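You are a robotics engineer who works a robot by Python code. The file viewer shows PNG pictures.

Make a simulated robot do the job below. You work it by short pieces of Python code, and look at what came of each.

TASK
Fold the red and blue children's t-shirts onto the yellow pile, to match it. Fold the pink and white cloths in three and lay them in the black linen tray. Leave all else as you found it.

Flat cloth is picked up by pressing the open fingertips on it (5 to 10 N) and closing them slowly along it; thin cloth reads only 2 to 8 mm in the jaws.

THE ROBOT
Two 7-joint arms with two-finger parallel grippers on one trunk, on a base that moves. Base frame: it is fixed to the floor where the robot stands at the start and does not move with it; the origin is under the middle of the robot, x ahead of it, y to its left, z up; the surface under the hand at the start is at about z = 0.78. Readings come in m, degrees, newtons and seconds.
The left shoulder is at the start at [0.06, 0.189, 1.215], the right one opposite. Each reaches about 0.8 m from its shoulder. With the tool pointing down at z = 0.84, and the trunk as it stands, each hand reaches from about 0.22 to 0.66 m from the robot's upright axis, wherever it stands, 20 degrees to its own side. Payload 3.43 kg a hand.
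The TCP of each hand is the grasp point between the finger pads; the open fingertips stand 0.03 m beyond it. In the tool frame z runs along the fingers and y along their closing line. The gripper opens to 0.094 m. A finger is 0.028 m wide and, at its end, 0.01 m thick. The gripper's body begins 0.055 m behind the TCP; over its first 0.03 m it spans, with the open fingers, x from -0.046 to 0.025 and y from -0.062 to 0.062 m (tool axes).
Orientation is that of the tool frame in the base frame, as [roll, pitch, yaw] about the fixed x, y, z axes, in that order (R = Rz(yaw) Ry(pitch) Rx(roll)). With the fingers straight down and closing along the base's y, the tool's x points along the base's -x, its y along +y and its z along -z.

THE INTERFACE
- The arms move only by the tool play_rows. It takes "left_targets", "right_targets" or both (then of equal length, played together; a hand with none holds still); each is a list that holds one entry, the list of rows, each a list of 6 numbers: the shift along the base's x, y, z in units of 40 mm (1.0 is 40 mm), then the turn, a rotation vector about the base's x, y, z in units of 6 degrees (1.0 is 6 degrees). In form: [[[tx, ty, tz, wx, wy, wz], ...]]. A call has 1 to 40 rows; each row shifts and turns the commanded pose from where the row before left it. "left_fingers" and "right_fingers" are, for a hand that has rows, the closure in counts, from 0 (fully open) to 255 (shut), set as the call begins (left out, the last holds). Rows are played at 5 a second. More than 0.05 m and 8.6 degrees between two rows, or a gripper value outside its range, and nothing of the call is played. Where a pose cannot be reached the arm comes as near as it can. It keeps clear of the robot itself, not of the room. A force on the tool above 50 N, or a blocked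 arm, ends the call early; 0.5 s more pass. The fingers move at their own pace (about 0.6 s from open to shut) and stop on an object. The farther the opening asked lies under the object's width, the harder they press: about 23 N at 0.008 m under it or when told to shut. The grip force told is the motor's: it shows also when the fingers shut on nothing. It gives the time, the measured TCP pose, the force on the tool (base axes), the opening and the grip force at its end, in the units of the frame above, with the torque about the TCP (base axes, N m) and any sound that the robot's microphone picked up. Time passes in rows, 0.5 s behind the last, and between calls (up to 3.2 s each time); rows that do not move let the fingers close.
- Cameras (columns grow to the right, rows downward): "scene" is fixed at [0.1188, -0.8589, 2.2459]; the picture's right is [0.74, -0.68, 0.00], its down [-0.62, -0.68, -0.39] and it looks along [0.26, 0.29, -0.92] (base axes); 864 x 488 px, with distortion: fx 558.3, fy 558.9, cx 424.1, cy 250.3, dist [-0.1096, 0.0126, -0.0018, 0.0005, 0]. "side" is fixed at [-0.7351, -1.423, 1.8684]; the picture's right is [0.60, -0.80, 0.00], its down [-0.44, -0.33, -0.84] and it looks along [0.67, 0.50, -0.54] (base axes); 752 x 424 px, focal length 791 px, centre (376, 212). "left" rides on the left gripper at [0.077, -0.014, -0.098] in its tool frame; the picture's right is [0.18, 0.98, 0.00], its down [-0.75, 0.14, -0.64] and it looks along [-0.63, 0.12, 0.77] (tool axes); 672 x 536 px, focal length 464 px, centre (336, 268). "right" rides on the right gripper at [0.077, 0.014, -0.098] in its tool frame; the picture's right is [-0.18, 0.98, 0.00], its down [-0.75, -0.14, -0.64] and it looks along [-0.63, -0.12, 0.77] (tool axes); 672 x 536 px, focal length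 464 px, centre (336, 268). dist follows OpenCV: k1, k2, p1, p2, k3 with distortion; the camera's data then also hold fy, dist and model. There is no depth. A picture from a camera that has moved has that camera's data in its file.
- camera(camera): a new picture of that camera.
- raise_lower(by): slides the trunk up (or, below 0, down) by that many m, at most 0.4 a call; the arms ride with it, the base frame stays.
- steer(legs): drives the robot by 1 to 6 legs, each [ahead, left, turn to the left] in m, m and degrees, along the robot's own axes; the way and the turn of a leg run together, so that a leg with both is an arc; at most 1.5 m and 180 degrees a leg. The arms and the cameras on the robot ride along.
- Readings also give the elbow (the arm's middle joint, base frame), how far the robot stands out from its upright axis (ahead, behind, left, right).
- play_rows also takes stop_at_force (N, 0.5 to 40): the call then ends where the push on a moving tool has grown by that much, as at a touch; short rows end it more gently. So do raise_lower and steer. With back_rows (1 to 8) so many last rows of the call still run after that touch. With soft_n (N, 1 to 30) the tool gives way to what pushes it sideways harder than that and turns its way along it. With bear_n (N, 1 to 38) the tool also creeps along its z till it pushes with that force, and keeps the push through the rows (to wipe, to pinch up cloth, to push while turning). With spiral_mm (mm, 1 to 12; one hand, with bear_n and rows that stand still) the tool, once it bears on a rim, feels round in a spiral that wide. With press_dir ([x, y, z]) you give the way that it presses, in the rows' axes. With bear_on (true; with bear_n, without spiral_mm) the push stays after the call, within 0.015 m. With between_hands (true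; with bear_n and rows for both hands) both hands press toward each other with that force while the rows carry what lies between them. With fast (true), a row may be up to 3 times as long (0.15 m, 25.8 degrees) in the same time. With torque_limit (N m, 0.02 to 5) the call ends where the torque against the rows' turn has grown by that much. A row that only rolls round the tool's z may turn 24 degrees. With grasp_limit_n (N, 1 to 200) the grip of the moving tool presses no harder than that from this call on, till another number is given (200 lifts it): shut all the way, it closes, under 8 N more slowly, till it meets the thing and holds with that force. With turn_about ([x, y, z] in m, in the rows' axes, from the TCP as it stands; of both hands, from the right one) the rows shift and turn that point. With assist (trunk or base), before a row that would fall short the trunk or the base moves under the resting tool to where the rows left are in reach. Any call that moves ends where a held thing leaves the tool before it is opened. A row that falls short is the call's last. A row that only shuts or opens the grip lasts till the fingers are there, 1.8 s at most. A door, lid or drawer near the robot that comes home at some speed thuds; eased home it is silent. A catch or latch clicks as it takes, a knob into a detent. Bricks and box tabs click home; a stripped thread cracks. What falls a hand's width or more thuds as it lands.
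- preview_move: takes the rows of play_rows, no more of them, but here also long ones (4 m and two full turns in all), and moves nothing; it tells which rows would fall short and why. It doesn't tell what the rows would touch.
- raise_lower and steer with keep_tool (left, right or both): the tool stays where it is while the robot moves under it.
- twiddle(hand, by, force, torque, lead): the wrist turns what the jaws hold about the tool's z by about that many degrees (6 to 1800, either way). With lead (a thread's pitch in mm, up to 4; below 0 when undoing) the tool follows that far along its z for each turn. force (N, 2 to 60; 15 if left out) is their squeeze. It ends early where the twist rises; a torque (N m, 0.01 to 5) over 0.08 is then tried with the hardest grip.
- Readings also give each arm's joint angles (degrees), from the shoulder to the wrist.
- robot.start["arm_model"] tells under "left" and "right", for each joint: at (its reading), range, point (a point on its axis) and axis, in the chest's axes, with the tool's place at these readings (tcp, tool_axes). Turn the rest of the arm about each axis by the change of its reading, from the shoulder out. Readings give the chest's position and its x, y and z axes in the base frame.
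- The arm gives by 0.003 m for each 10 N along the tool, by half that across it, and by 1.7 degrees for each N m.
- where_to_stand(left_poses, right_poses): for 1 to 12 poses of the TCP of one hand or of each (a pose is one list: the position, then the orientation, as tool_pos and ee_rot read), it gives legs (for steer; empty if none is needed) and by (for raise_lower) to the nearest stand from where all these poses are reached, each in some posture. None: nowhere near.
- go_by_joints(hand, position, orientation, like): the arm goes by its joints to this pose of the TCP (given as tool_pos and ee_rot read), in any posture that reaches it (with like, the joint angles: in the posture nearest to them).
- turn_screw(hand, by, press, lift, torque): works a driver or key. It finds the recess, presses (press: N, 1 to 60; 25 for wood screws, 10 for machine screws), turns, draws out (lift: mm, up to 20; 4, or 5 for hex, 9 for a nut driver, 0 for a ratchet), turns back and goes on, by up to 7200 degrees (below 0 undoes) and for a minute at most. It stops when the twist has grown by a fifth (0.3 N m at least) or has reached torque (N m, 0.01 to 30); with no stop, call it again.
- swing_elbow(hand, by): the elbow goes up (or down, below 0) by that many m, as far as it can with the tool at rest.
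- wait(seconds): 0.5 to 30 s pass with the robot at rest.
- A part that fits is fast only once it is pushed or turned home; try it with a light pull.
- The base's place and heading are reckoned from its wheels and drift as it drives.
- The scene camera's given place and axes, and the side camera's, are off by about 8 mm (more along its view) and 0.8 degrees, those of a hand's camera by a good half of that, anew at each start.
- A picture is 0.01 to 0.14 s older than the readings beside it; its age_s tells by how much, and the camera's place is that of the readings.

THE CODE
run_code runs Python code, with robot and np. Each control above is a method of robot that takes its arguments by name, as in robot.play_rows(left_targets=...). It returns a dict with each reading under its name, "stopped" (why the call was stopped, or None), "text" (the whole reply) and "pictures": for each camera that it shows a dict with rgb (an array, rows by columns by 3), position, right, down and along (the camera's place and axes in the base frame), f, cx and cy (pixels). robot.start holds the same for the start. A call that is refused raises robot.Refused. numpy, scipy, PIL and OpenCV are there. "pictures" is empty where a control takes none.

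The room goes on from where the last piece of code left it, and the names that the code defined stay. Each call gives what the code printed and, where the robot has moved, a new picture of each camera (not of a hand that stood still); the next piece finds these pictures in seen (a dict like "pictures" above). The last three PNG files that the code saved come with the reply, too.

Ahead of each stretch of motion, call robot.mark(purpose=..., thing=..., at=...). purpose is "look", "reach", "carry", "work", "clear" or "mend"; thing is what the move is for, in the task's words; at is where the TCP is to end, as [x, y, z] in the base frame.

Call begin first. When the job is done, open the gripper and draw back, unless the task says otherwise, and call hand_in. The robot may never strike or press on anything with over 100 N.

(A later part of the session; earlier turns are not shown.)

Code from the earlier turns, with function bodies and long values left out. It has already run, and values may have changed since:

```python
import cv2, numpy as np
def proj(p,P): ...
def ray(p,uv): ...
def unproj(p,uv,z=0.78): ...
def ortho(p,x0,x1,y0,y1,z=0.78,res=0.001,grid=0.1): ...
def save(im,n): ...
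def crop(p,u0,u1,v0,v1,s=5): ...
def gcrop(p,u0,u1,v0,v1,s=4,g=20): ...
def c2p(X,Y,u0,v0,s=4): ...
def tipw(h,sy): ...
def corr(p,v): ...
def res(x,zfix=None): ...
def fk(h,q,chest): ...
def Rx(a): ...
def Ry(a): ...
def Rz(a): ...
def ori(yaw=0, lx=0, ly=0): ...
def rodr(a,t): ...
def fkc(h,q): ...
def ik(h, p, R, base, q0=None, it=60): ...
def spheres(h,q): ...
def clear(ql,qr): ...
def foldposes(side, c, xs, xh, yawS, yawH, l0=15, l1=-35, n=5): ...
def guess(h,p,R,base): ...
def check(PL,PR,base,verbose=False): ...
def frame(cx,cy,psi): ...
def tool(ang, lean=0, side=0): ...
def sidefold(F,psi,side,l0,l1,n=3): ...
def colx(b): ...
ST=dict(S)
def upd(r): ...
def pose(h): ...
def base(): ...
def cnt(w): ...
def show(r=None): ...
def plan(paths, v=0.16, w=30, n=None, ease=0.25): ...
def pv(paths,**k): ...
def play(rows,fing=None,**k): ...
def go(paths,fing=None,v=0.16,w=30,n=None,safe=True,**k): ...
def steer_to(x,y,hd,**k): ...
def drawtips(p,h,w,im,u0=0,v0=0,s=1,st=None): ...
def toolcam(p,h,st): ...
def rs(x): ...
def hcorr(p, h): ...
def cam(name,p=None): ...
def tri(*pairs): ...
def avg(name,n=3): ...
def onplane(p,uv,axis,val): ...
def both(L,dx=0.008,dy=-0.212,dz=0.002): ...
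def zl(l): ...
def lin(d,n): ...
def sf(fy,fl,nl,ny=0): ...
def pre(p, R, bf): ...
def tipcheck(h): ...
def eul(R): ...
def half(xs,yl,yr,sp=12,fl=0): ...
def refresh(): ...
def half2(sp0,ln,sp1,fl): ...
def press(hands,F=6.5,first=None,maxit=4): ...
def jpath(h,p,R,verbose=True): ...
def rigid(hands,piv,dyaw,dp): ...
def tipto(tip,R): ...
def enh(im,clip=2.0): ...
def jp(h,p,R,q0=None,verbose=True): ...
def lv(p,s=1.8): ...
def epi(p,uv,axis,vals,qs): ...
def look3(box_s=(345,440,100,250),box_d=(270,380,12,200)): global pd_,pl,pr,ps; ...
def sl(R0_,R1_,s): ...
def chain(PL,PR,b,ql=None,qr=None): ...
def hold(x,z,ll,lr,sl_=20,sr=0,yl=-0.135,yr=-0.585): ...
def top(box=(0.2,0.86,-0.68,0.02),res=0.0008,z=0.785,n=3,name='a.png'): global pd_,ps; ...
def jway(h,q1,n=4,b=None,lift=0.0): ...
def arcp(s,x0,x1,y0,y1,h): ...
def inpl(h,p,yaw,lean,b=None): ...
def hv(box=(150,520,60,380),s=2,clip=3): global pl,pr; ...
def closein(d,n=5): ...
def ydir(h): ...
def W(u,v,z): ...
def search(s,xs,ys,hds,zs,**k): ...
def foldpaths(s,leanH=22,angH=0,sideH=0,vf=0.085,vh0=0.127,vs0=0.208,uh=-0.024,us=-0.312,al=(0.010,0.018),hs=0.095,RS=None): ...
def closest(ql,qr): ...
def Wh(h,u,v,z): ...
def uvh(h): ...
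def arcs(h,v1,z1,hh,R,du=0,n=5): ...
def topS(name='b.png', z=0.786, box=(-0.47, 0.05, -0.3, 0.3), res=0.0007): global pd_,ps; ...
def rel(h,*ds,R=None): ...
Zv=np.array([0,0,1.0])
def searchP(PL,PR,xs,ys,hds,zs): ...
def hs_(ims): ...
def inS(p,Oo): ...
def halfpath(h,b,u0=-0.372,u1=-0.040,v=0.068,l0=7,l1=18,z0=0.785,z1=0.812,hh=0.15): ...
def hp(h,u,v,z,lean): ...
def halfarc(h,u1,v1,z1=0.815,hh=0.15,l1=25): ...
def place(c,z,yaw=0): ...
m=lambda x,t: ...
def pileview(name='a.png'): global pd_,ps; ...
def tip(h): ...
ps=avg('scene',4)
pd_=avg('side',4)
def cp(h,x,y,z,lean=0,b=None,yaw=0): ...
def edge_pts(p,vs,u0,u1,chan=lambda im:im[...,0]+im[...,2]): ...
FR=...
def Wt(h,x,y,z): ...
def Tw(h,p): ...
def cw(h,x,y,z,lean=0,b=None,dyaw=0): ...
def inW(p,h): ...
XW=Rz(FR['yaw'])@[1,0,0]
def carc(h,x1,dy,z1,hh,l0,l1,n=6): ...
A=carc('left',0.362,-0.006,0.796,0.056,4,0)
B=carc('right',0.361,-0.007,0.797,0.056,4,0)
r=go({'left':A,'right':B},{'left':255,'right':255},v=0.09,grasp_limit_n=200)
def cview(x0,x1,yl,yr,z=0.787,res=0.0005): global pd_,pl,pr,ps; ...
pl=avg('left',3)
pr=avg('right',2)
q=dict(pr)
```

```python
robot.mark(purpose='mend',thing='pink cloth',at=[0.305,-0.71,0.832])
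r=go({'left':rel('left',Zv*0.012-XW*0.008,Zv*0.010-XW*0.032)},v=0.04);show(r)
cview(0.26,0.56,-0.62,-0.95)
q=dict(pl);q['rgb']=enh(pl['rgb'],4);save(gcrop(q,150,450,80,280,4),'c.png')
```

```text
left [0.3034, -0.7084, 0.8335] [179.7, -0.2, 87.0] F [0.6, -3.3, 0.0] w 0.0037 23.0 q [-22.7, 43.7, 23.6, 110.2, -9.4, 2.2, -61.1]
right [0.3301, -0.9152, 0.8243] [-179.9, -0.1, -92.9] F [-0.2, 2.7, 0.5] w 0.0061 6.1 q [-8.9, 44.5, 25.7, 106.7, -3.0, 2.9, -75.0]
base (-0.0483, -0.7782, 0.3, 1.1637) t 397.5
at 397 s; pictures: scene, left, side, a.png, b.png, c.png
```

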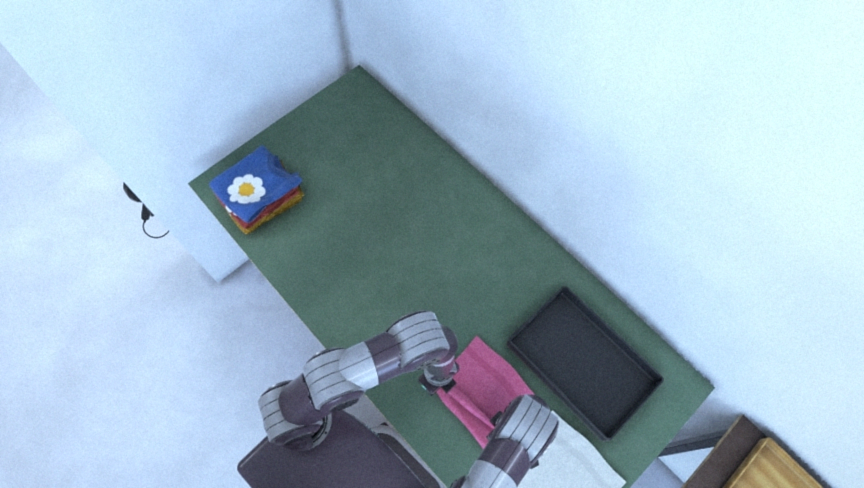

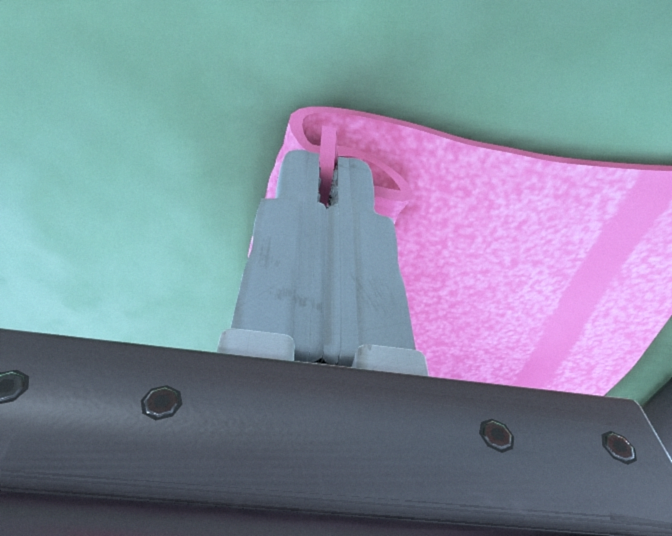

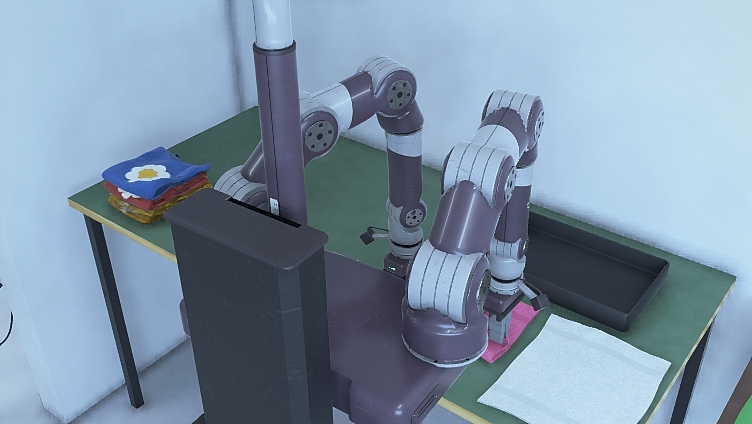

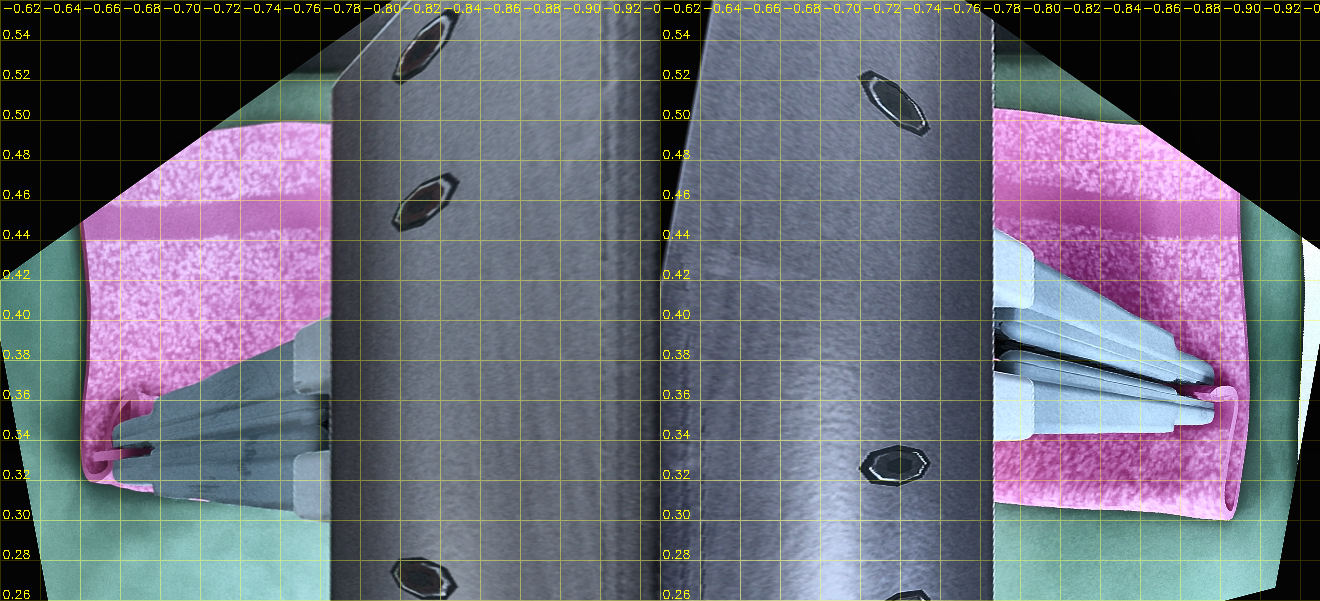

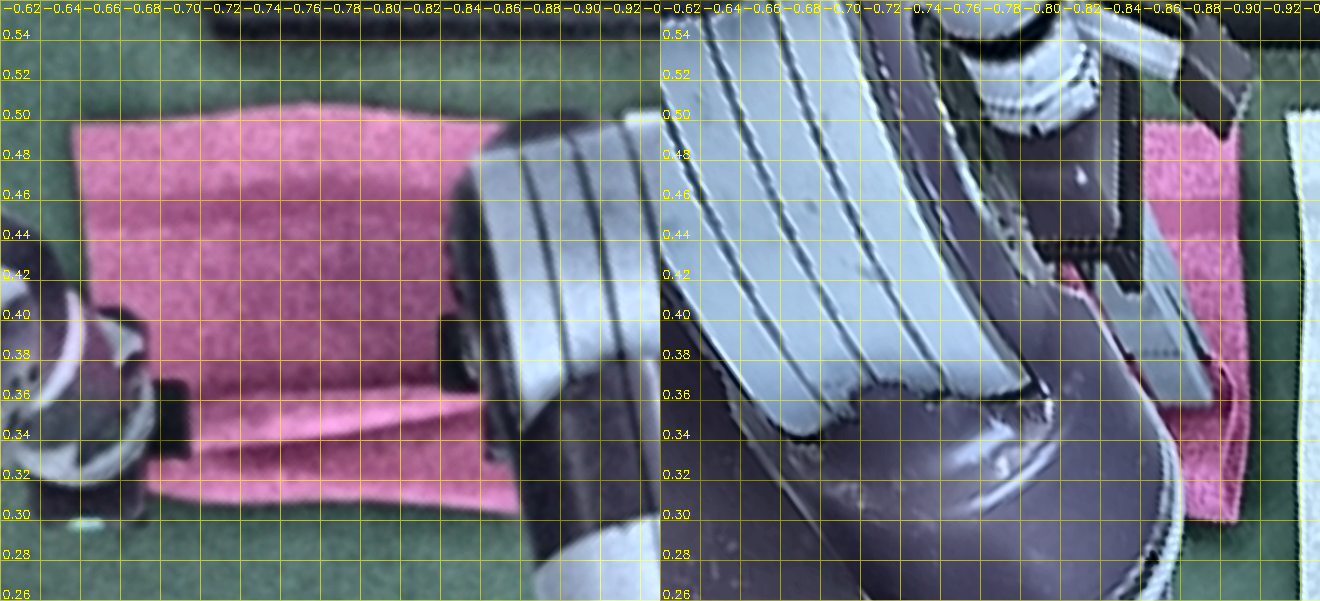

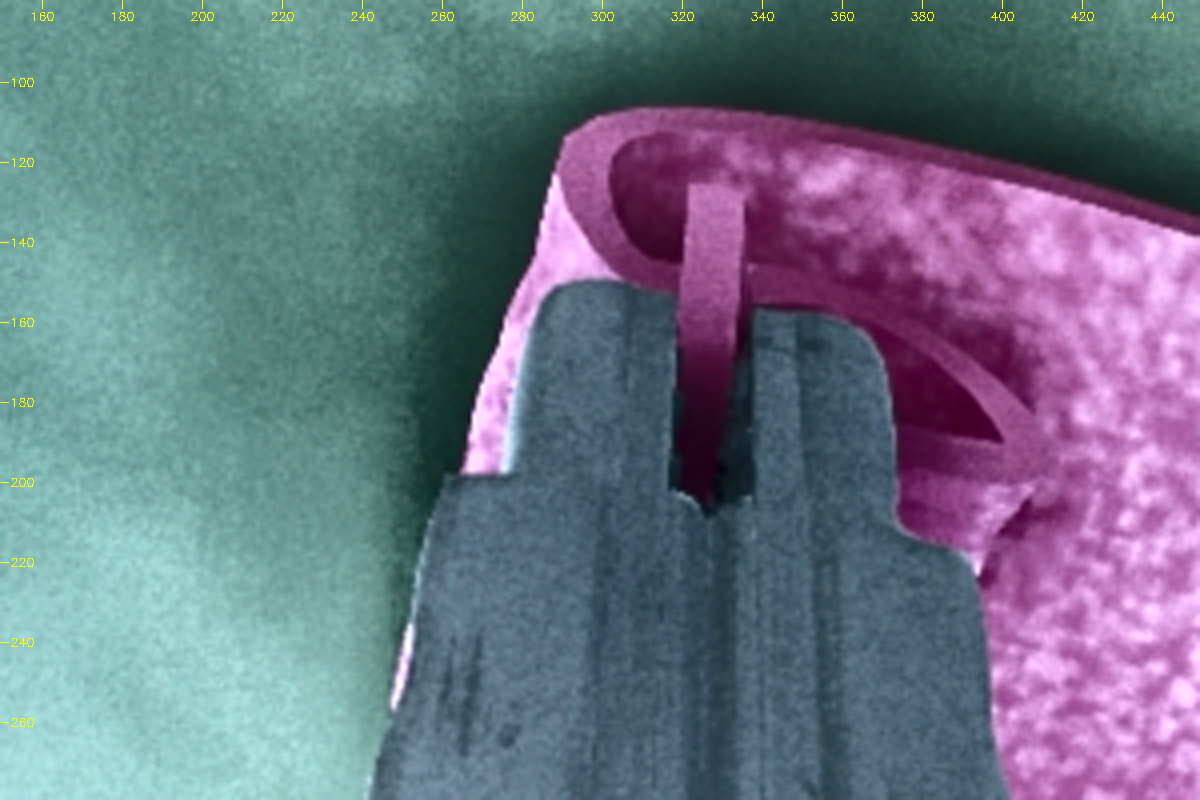

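```python
yl=Tw('left',tip('left'))[1];yr=Tw('right',tip('right'))[1];print(yl,yr)
A=[cw('left',0.30,yl-0.002,0.832,0),cw('left',0.252,yl-0.001,0.838,-3),cw('left',0.280,yl-0.002,0.853,-15),cw('left',0.305,yl-0.002,0.853,-28)]
B=[cw('right',0.318,yr+0.002,0.835,0),cw('right',0.255,yr+0.003,0.832,-3),cw('right',0.280,yr+0.002,0.846,-15),cw('right',0.305,yr+0.001,0.846,-28)]
_=chain(A,B,base())
r=go({'left':A,'right':B},v=0.06,w=25);show(r)
cview(0.22,0.52,-0.62,-0.95)
```

```text
-0.6817871399577001 -0.8869363072970087
[ 0.272 -0.709  0.862] [-25.  37.  24. 118.  -8.   1. -60.] 0.0003 | [ 0.287 -0.911  0.865] [-11.  34.  28. 118.  -2.   0. -74.] 0.0002 [0.093 0.106]
[ 0.226 -0.706  0.868] [-29.  33.  28. 123.  -6.  -1. -59.] 0.0003 | [ 0.225 -0.906  0.862] [-15.  31.  32. 125.  -0.  -6. -71.] 0.0001 [0.07  0.063]
[ 0.259 -0.711  0.882] [-26.  43.  12. 117.   0.  23. -67.] 0.0001 | [ 0.256 -0.907  0.875] [-13.  37.  23. 116.   0.  19. -74.] 0.0 [0.066 0.112]
[ 0.29  -0.715  0.879] [-24.  55.   6. 101.   0.  47. -69.] 0.0 | [ 0.288 -0.908  0.872] [-12.  49.  16. 101.  -0.  43. -75.] 0.0 [0.045 0.163]
left [0.2902, -0.7145, 0.8807] [-153.8, -9.6, 84.5] F [-0.5, -1.0, 0.4] w 0.003 22.7 q [-24.5, 52.5, 9.8, 99.0, 0.0, 46.5, -69.0]
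right [0.2878, -0.9083, 0.8722] [152.7, -6.9, -91.1] F [0.3, 0.7, 0.6] w 0.0046 23.5 q [-11.6, 47.8, 18.3, 99.4, -0.2, 42.5, -75.2]
base (-0.0483, -0.7782, 0.3, 1.1676) t 401.5
at 401 s; pictures: scene, right, left, side, a.png, b.png
```

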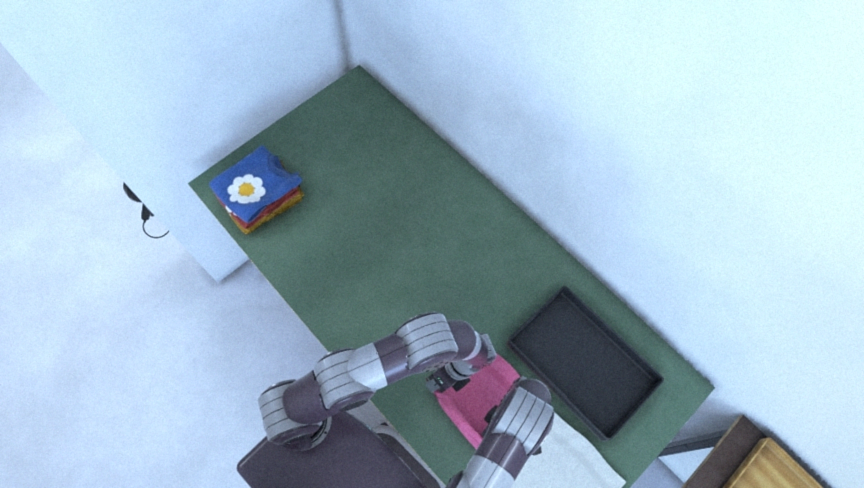

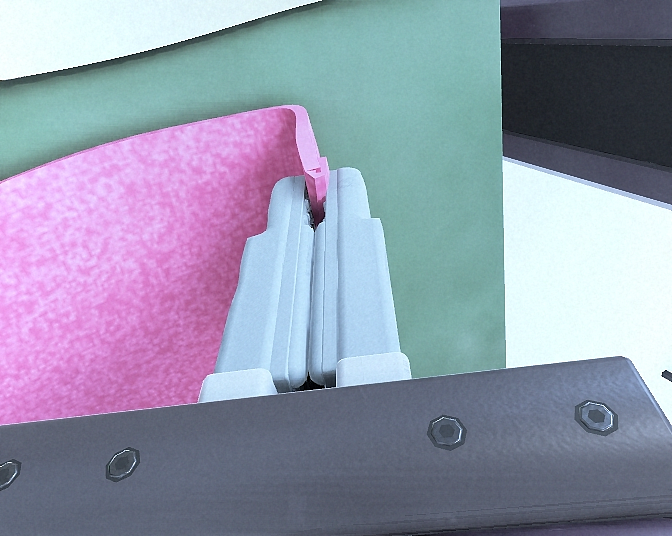

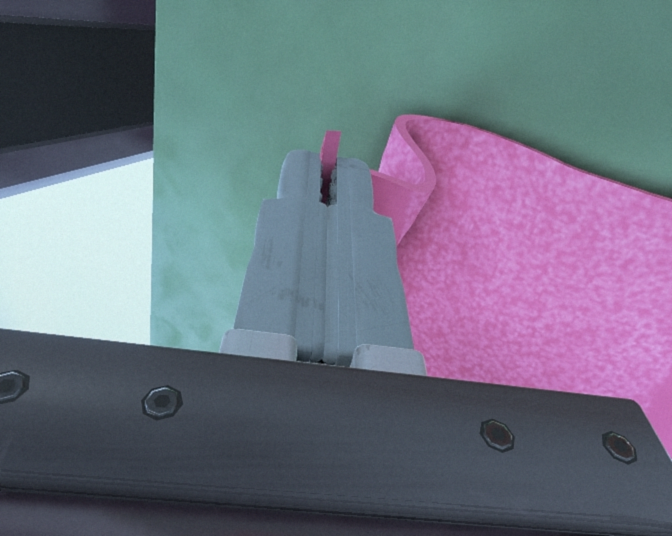

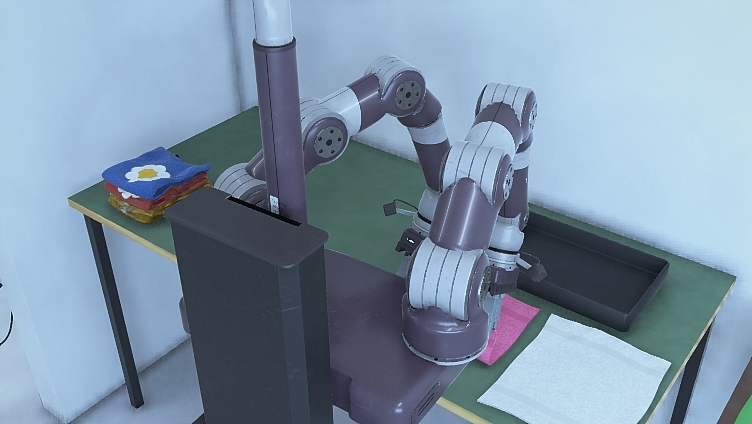

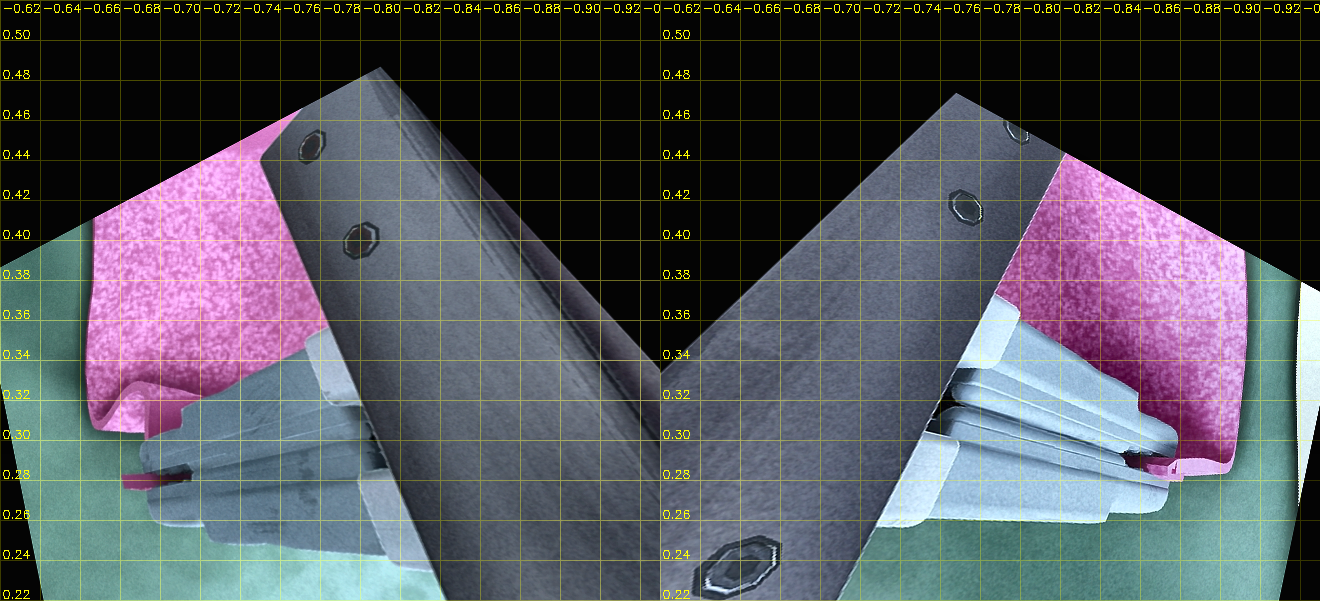

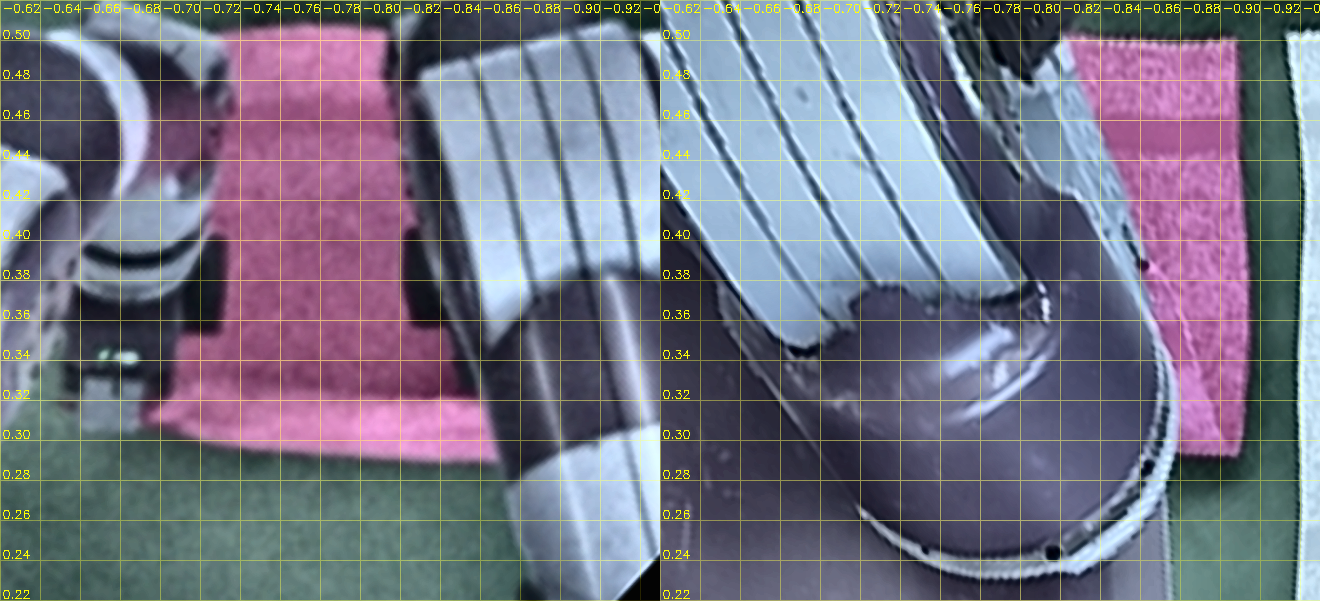

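```python
yl=Tw('left',tip('left'))[1];yr=Tw('right',tip('right'))[1]
A=[cw('left',0.322,yl-0.001,0.835,-30),cw('left',0.332,yl-0.001,0.808,-30)]
B=[cw('right',0.336,yr,0.830,-30),cw('right',0.352,yr,0.800,-30)]
robot.mark(purpose='work',thing='pink cloth',at=[float(x) for x in A[-1][0]])
r=go({'left':A,'right':B},v=0.05,w=25);show(r)
cview(0.24,0.54,-0.62,-0.95)
```

```text
left [0.3183, -0.7171, 0.8335] [-151.2, -9.8, 84.6] F [-0.4, -1.1, 0.7] w 0.003 23.1 q [-22.9, 64.6, 7.9, 86.0, 0.0, 51.7, -70.2]
right [0.3355, -0.9113, 0.8262] [150.2, -6.4, -91.4] F [0.2, 0.7, 0.6] w 0.0046 22.9 q [-9.4, 62.4, 14.1, 82.8, -0.1, 51.0, -77.2]
base (-0.0483, -0.7782, 0.3, 1.1675) t 403.6
at 404 s; pictures: scene, right, left, side, a.png, b.png
```

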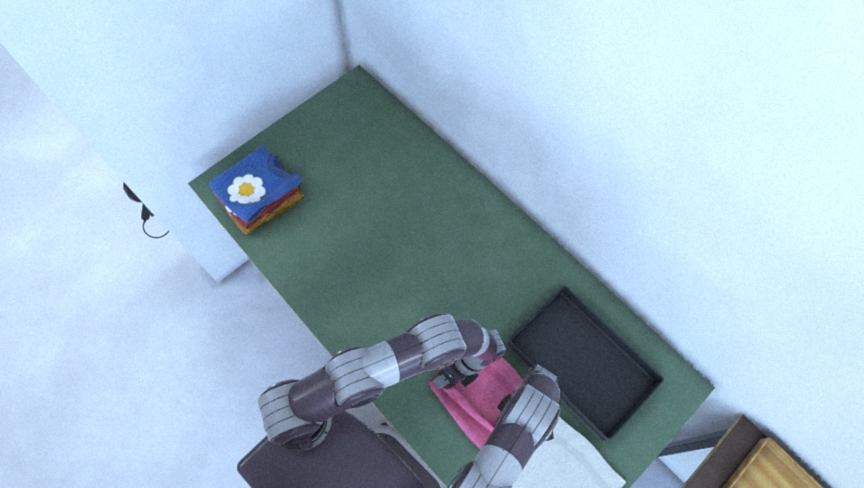

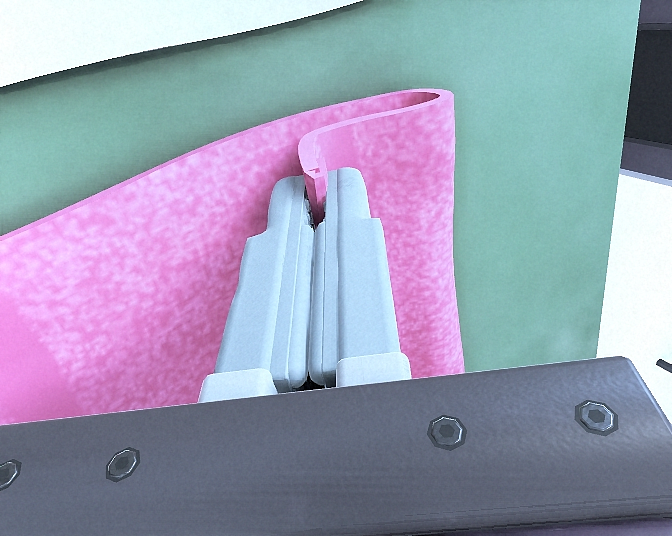

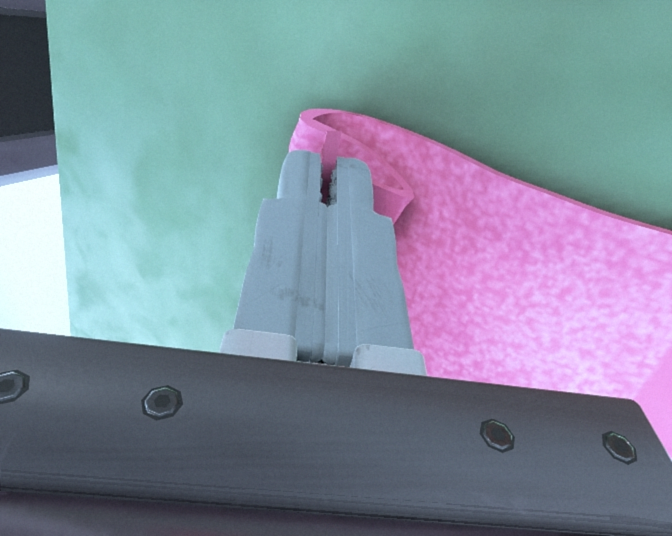

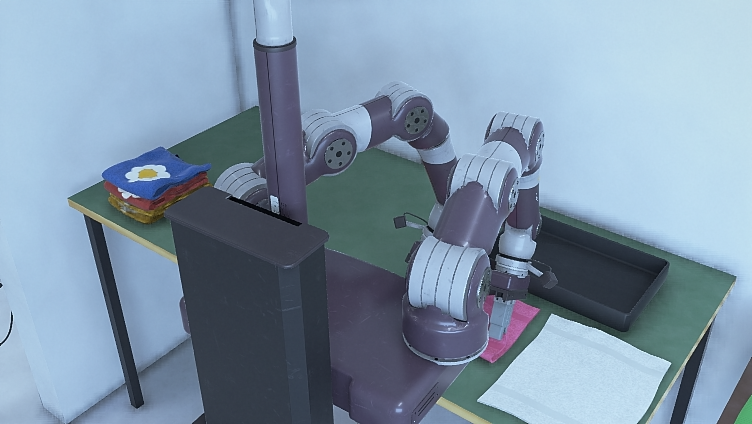

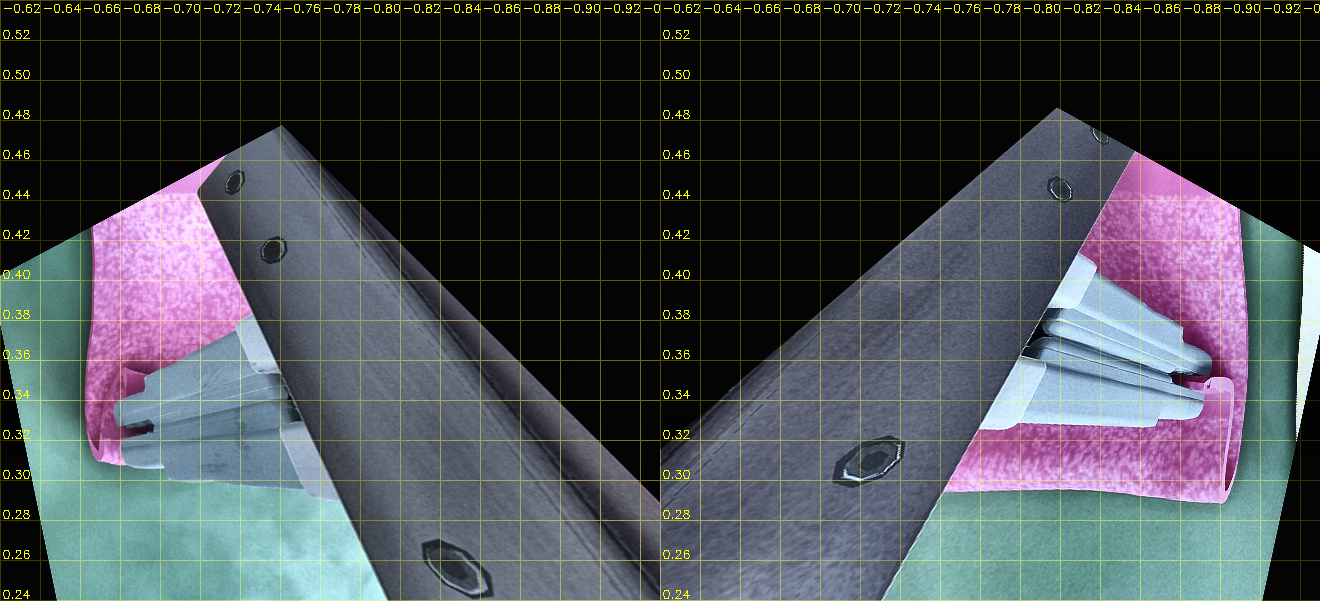

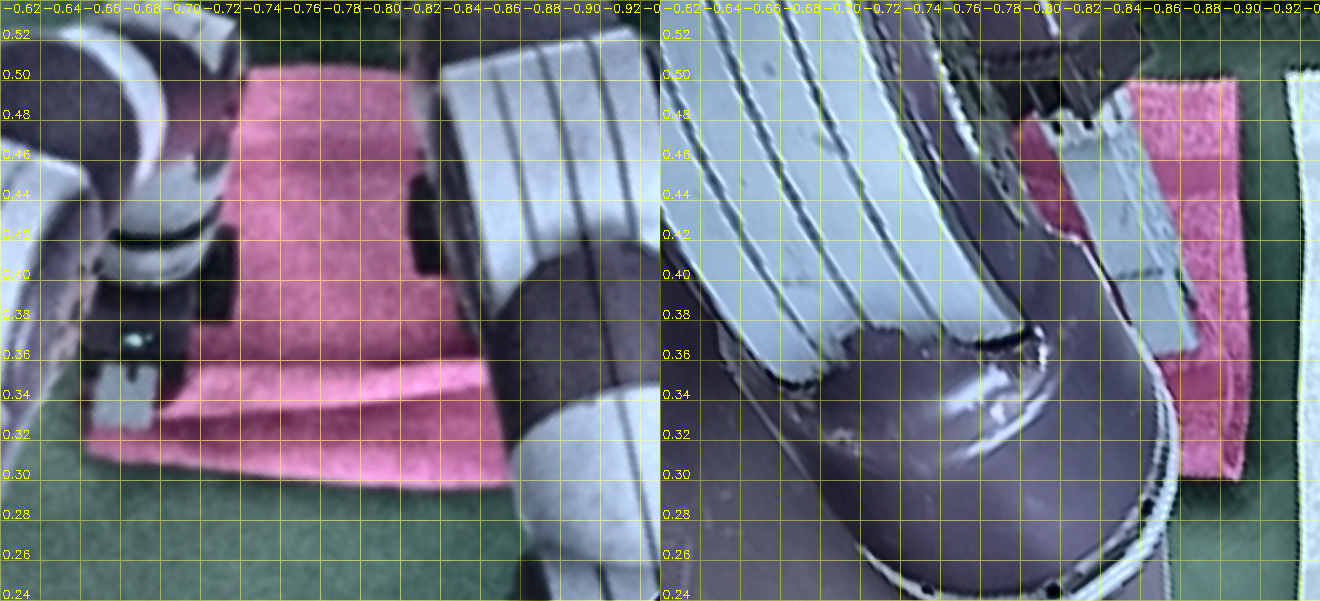

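```python
cview(0.22,0.56,-0.6,-0.96)
save(np.hstack([enh(pl['rgb'],3),enh(pr['rgb'],3)]),'c.png')
for h in('left','right'): print(Tw(h,tip(h)),ST[h+'_opening'] if h+'_opening' in ST else None, ST[h+'_joint angles'])
print(ST.keys())
```

```text
[ 0.33221826 -0.68472417  0.80759441] None [-22.9, 64.6, 7.9, 86.0, 0.0, 51.7, -70.2]
[ 0.35183985 -0.88602379  0.80032928] None [-9.4, 62.4, 14.1, 82.8, -0.1, 51.0, -77.2]
dict_keys(['stopped', 'text', 'time_s', 'left_tool_pos', 'left_ee_rot', 'left_force', 'left_torque', 'left_gripper_width', 'left_grip_force', 'left_joint angles', 'left_elbow', 'right_tool_pos', 'right_ee_rot', 'right_force', 'right_torque', 'right_gripper_width', 'right_grip_force', 'right_joint angles', 'right_elbow', 'trunk travel left (down, up)', 'robot x, y, heading', 'stands out', 'chest position', 'chest axes', 'pictures', 'arm_model', "left joints allow a turn about the tool's z of", "right joints allow a turn about the tool's z of", 'left_mean force', 'right_mean force', 'taken', 'left hand out of reach, approached as far as the arm can'])
at 404 s; pictures: a.png, b.png, c.png
```

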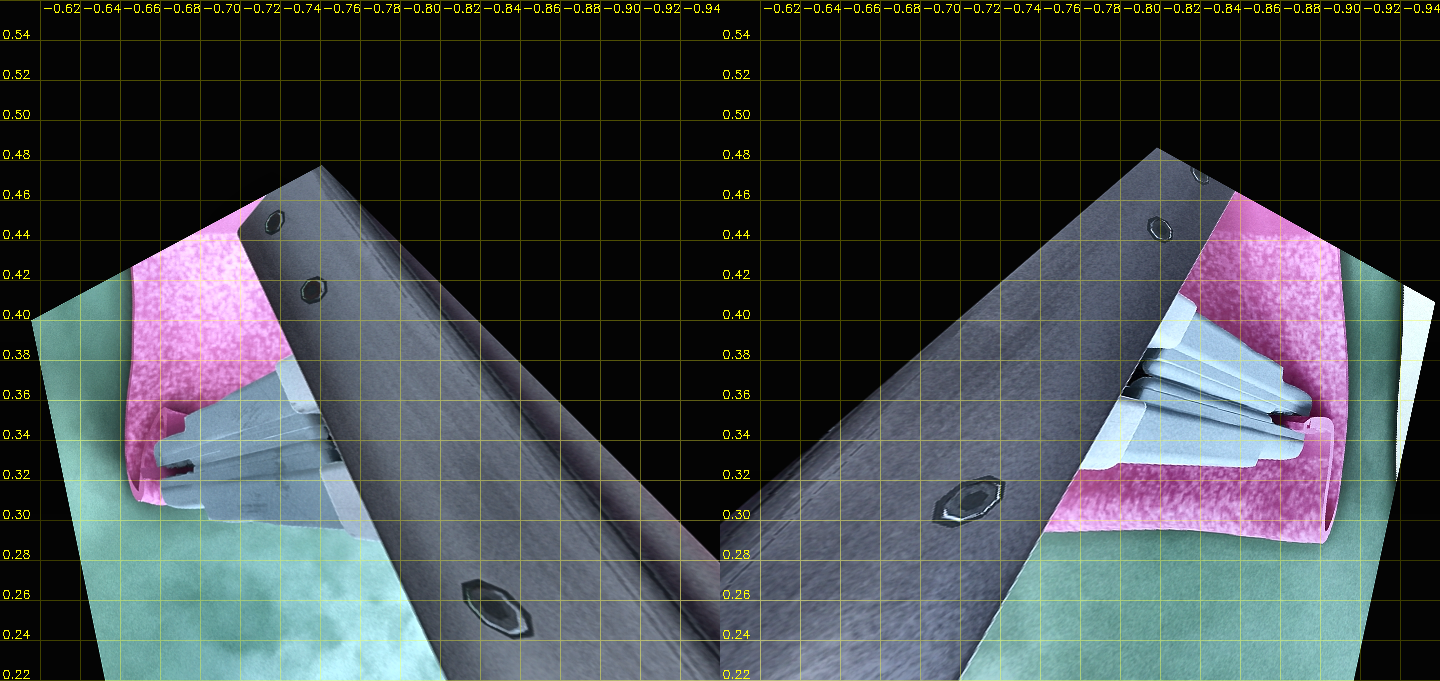

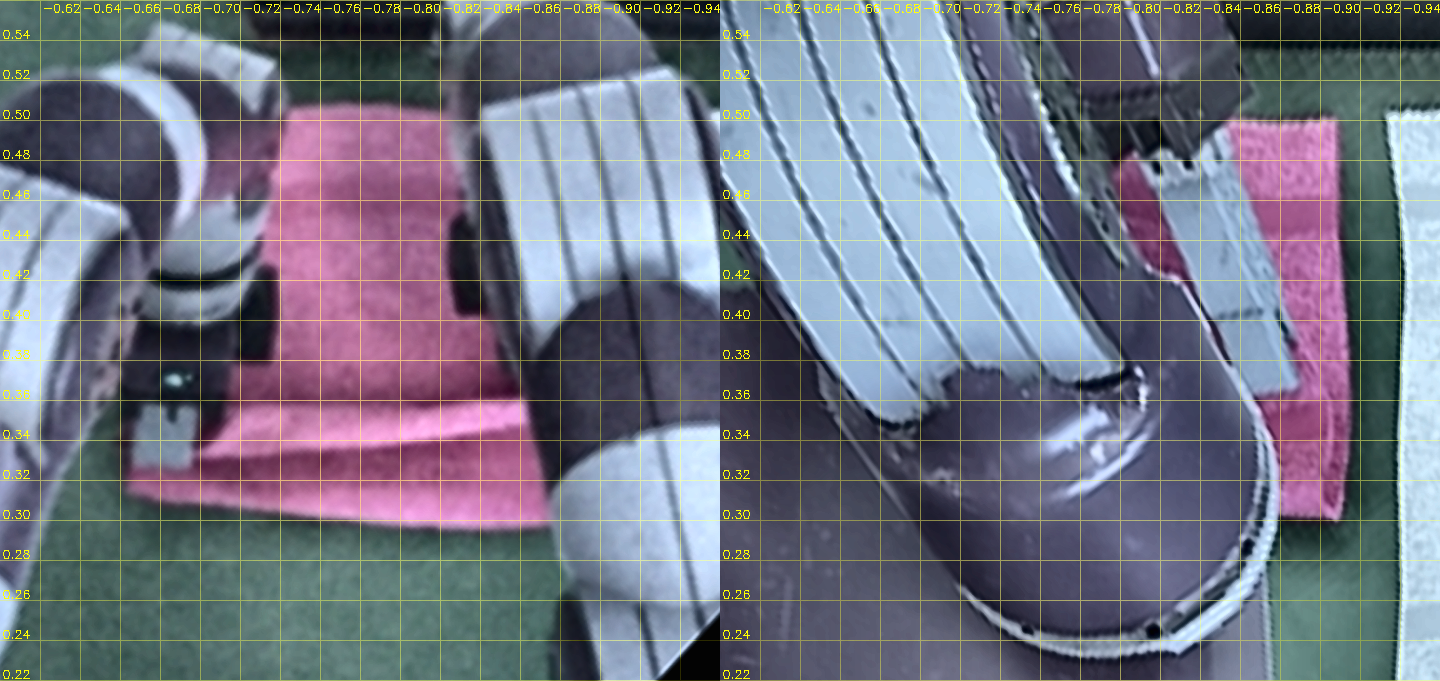

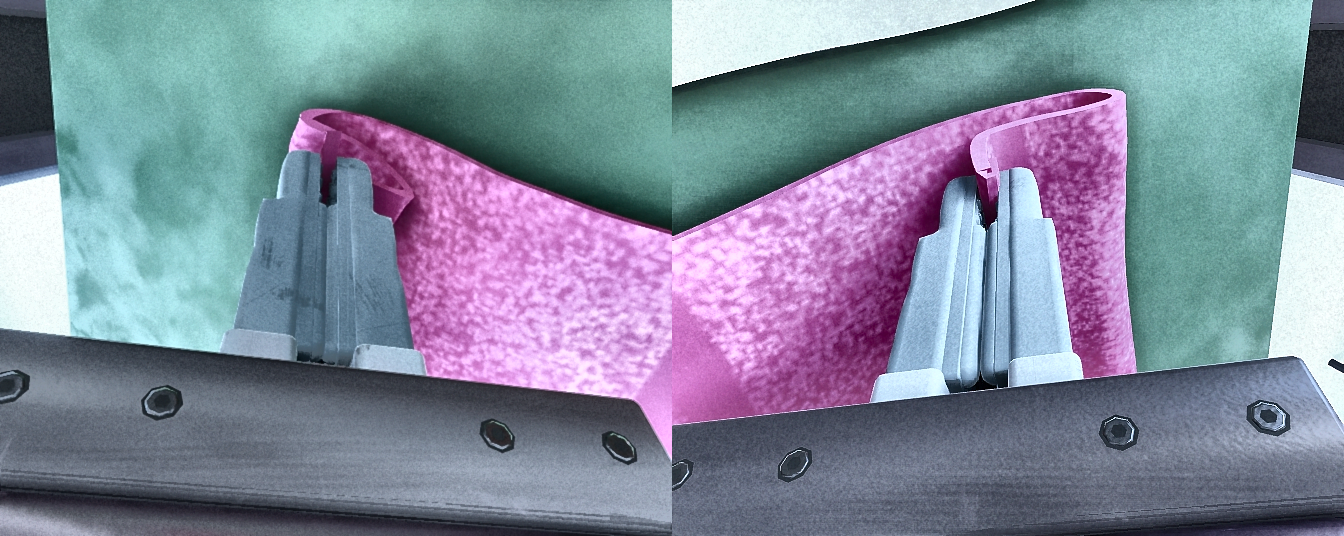

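```python
q=dict(pl);q['rgb']=enh(pl['rgb'],3);a=gcrop(q,260,450,90,250,5)
q=dict(pr);q['rgb']=enh(pr['rgb'],3);b=gcrop(q,270,460,70,230,5)
save(a,'a.png');save(b,'b.png')
print(ST['left_gripper_width'],ST['right_gripper_width'],ST['left_force'],ST['right_force'])
```

```text
0.003 0.0046 [-0.4, -1.1, 0.7] [0.2, 0.7, 0.6]
at 404 s; pictures: a.png, b.png
```

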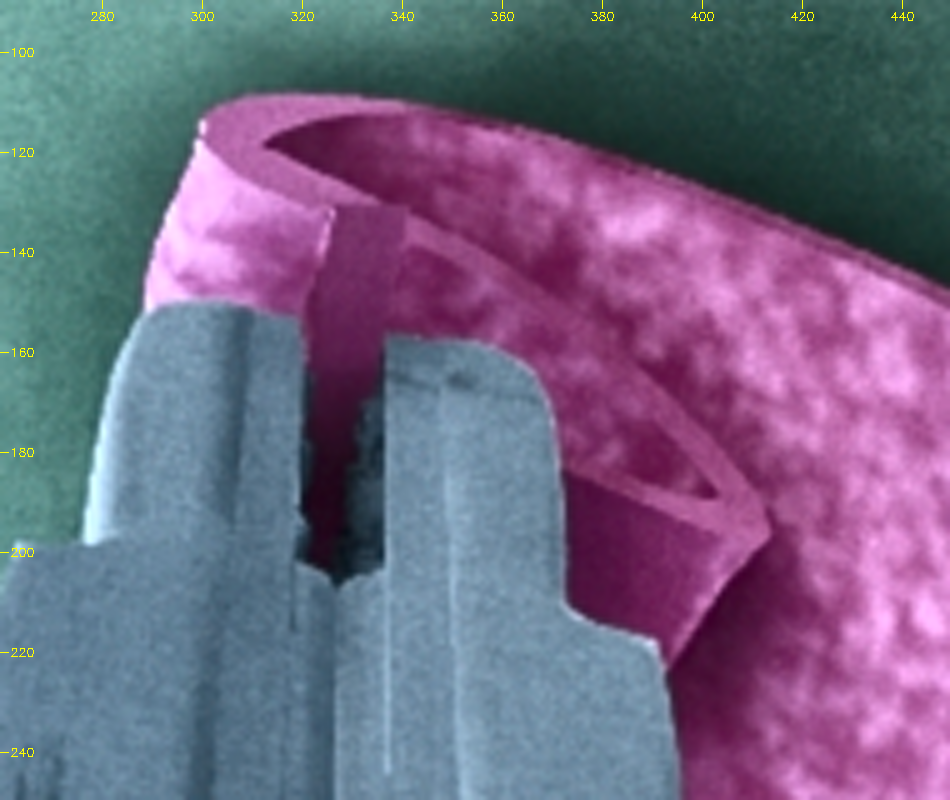

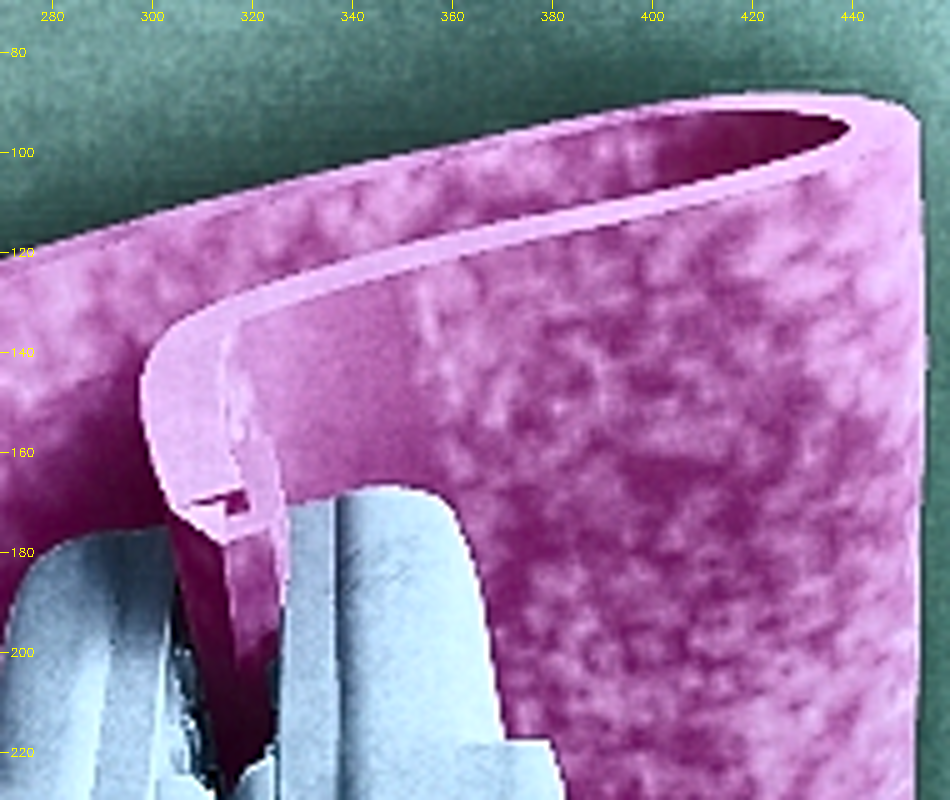

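```python
robot.mark(purpose='clear',thing='pink cloth',at=list(map(float,cw('left',0.40,-0.685,0.81,-10)[0])))
P={'left':[cw('left',0.350,-0.685,0.814,-22)],'right':[cw('right',0.366,-0.886,0.805,-22)]}
go(P,{'left':cnt(0.03),'right':cnt(0.028)},v=0.06,w=20)
hv((220,500,40,300),2)
cview(0.22,0.56,-0.6,-0.96)
save(np.hstack([gcrop(dict(p,rgb=enh(p['rgb'],3)),220,500,40,300,2) for p in(pl,pr)]),'c.png')
print(ST['left_force'],ST['right_force'])
```

```text
[0.0, -0.6, 0.4] [0.2, 0.2, 0.4]
at 405 s; pictures: scene, right, left, side, a.png, b.png, c.png
```

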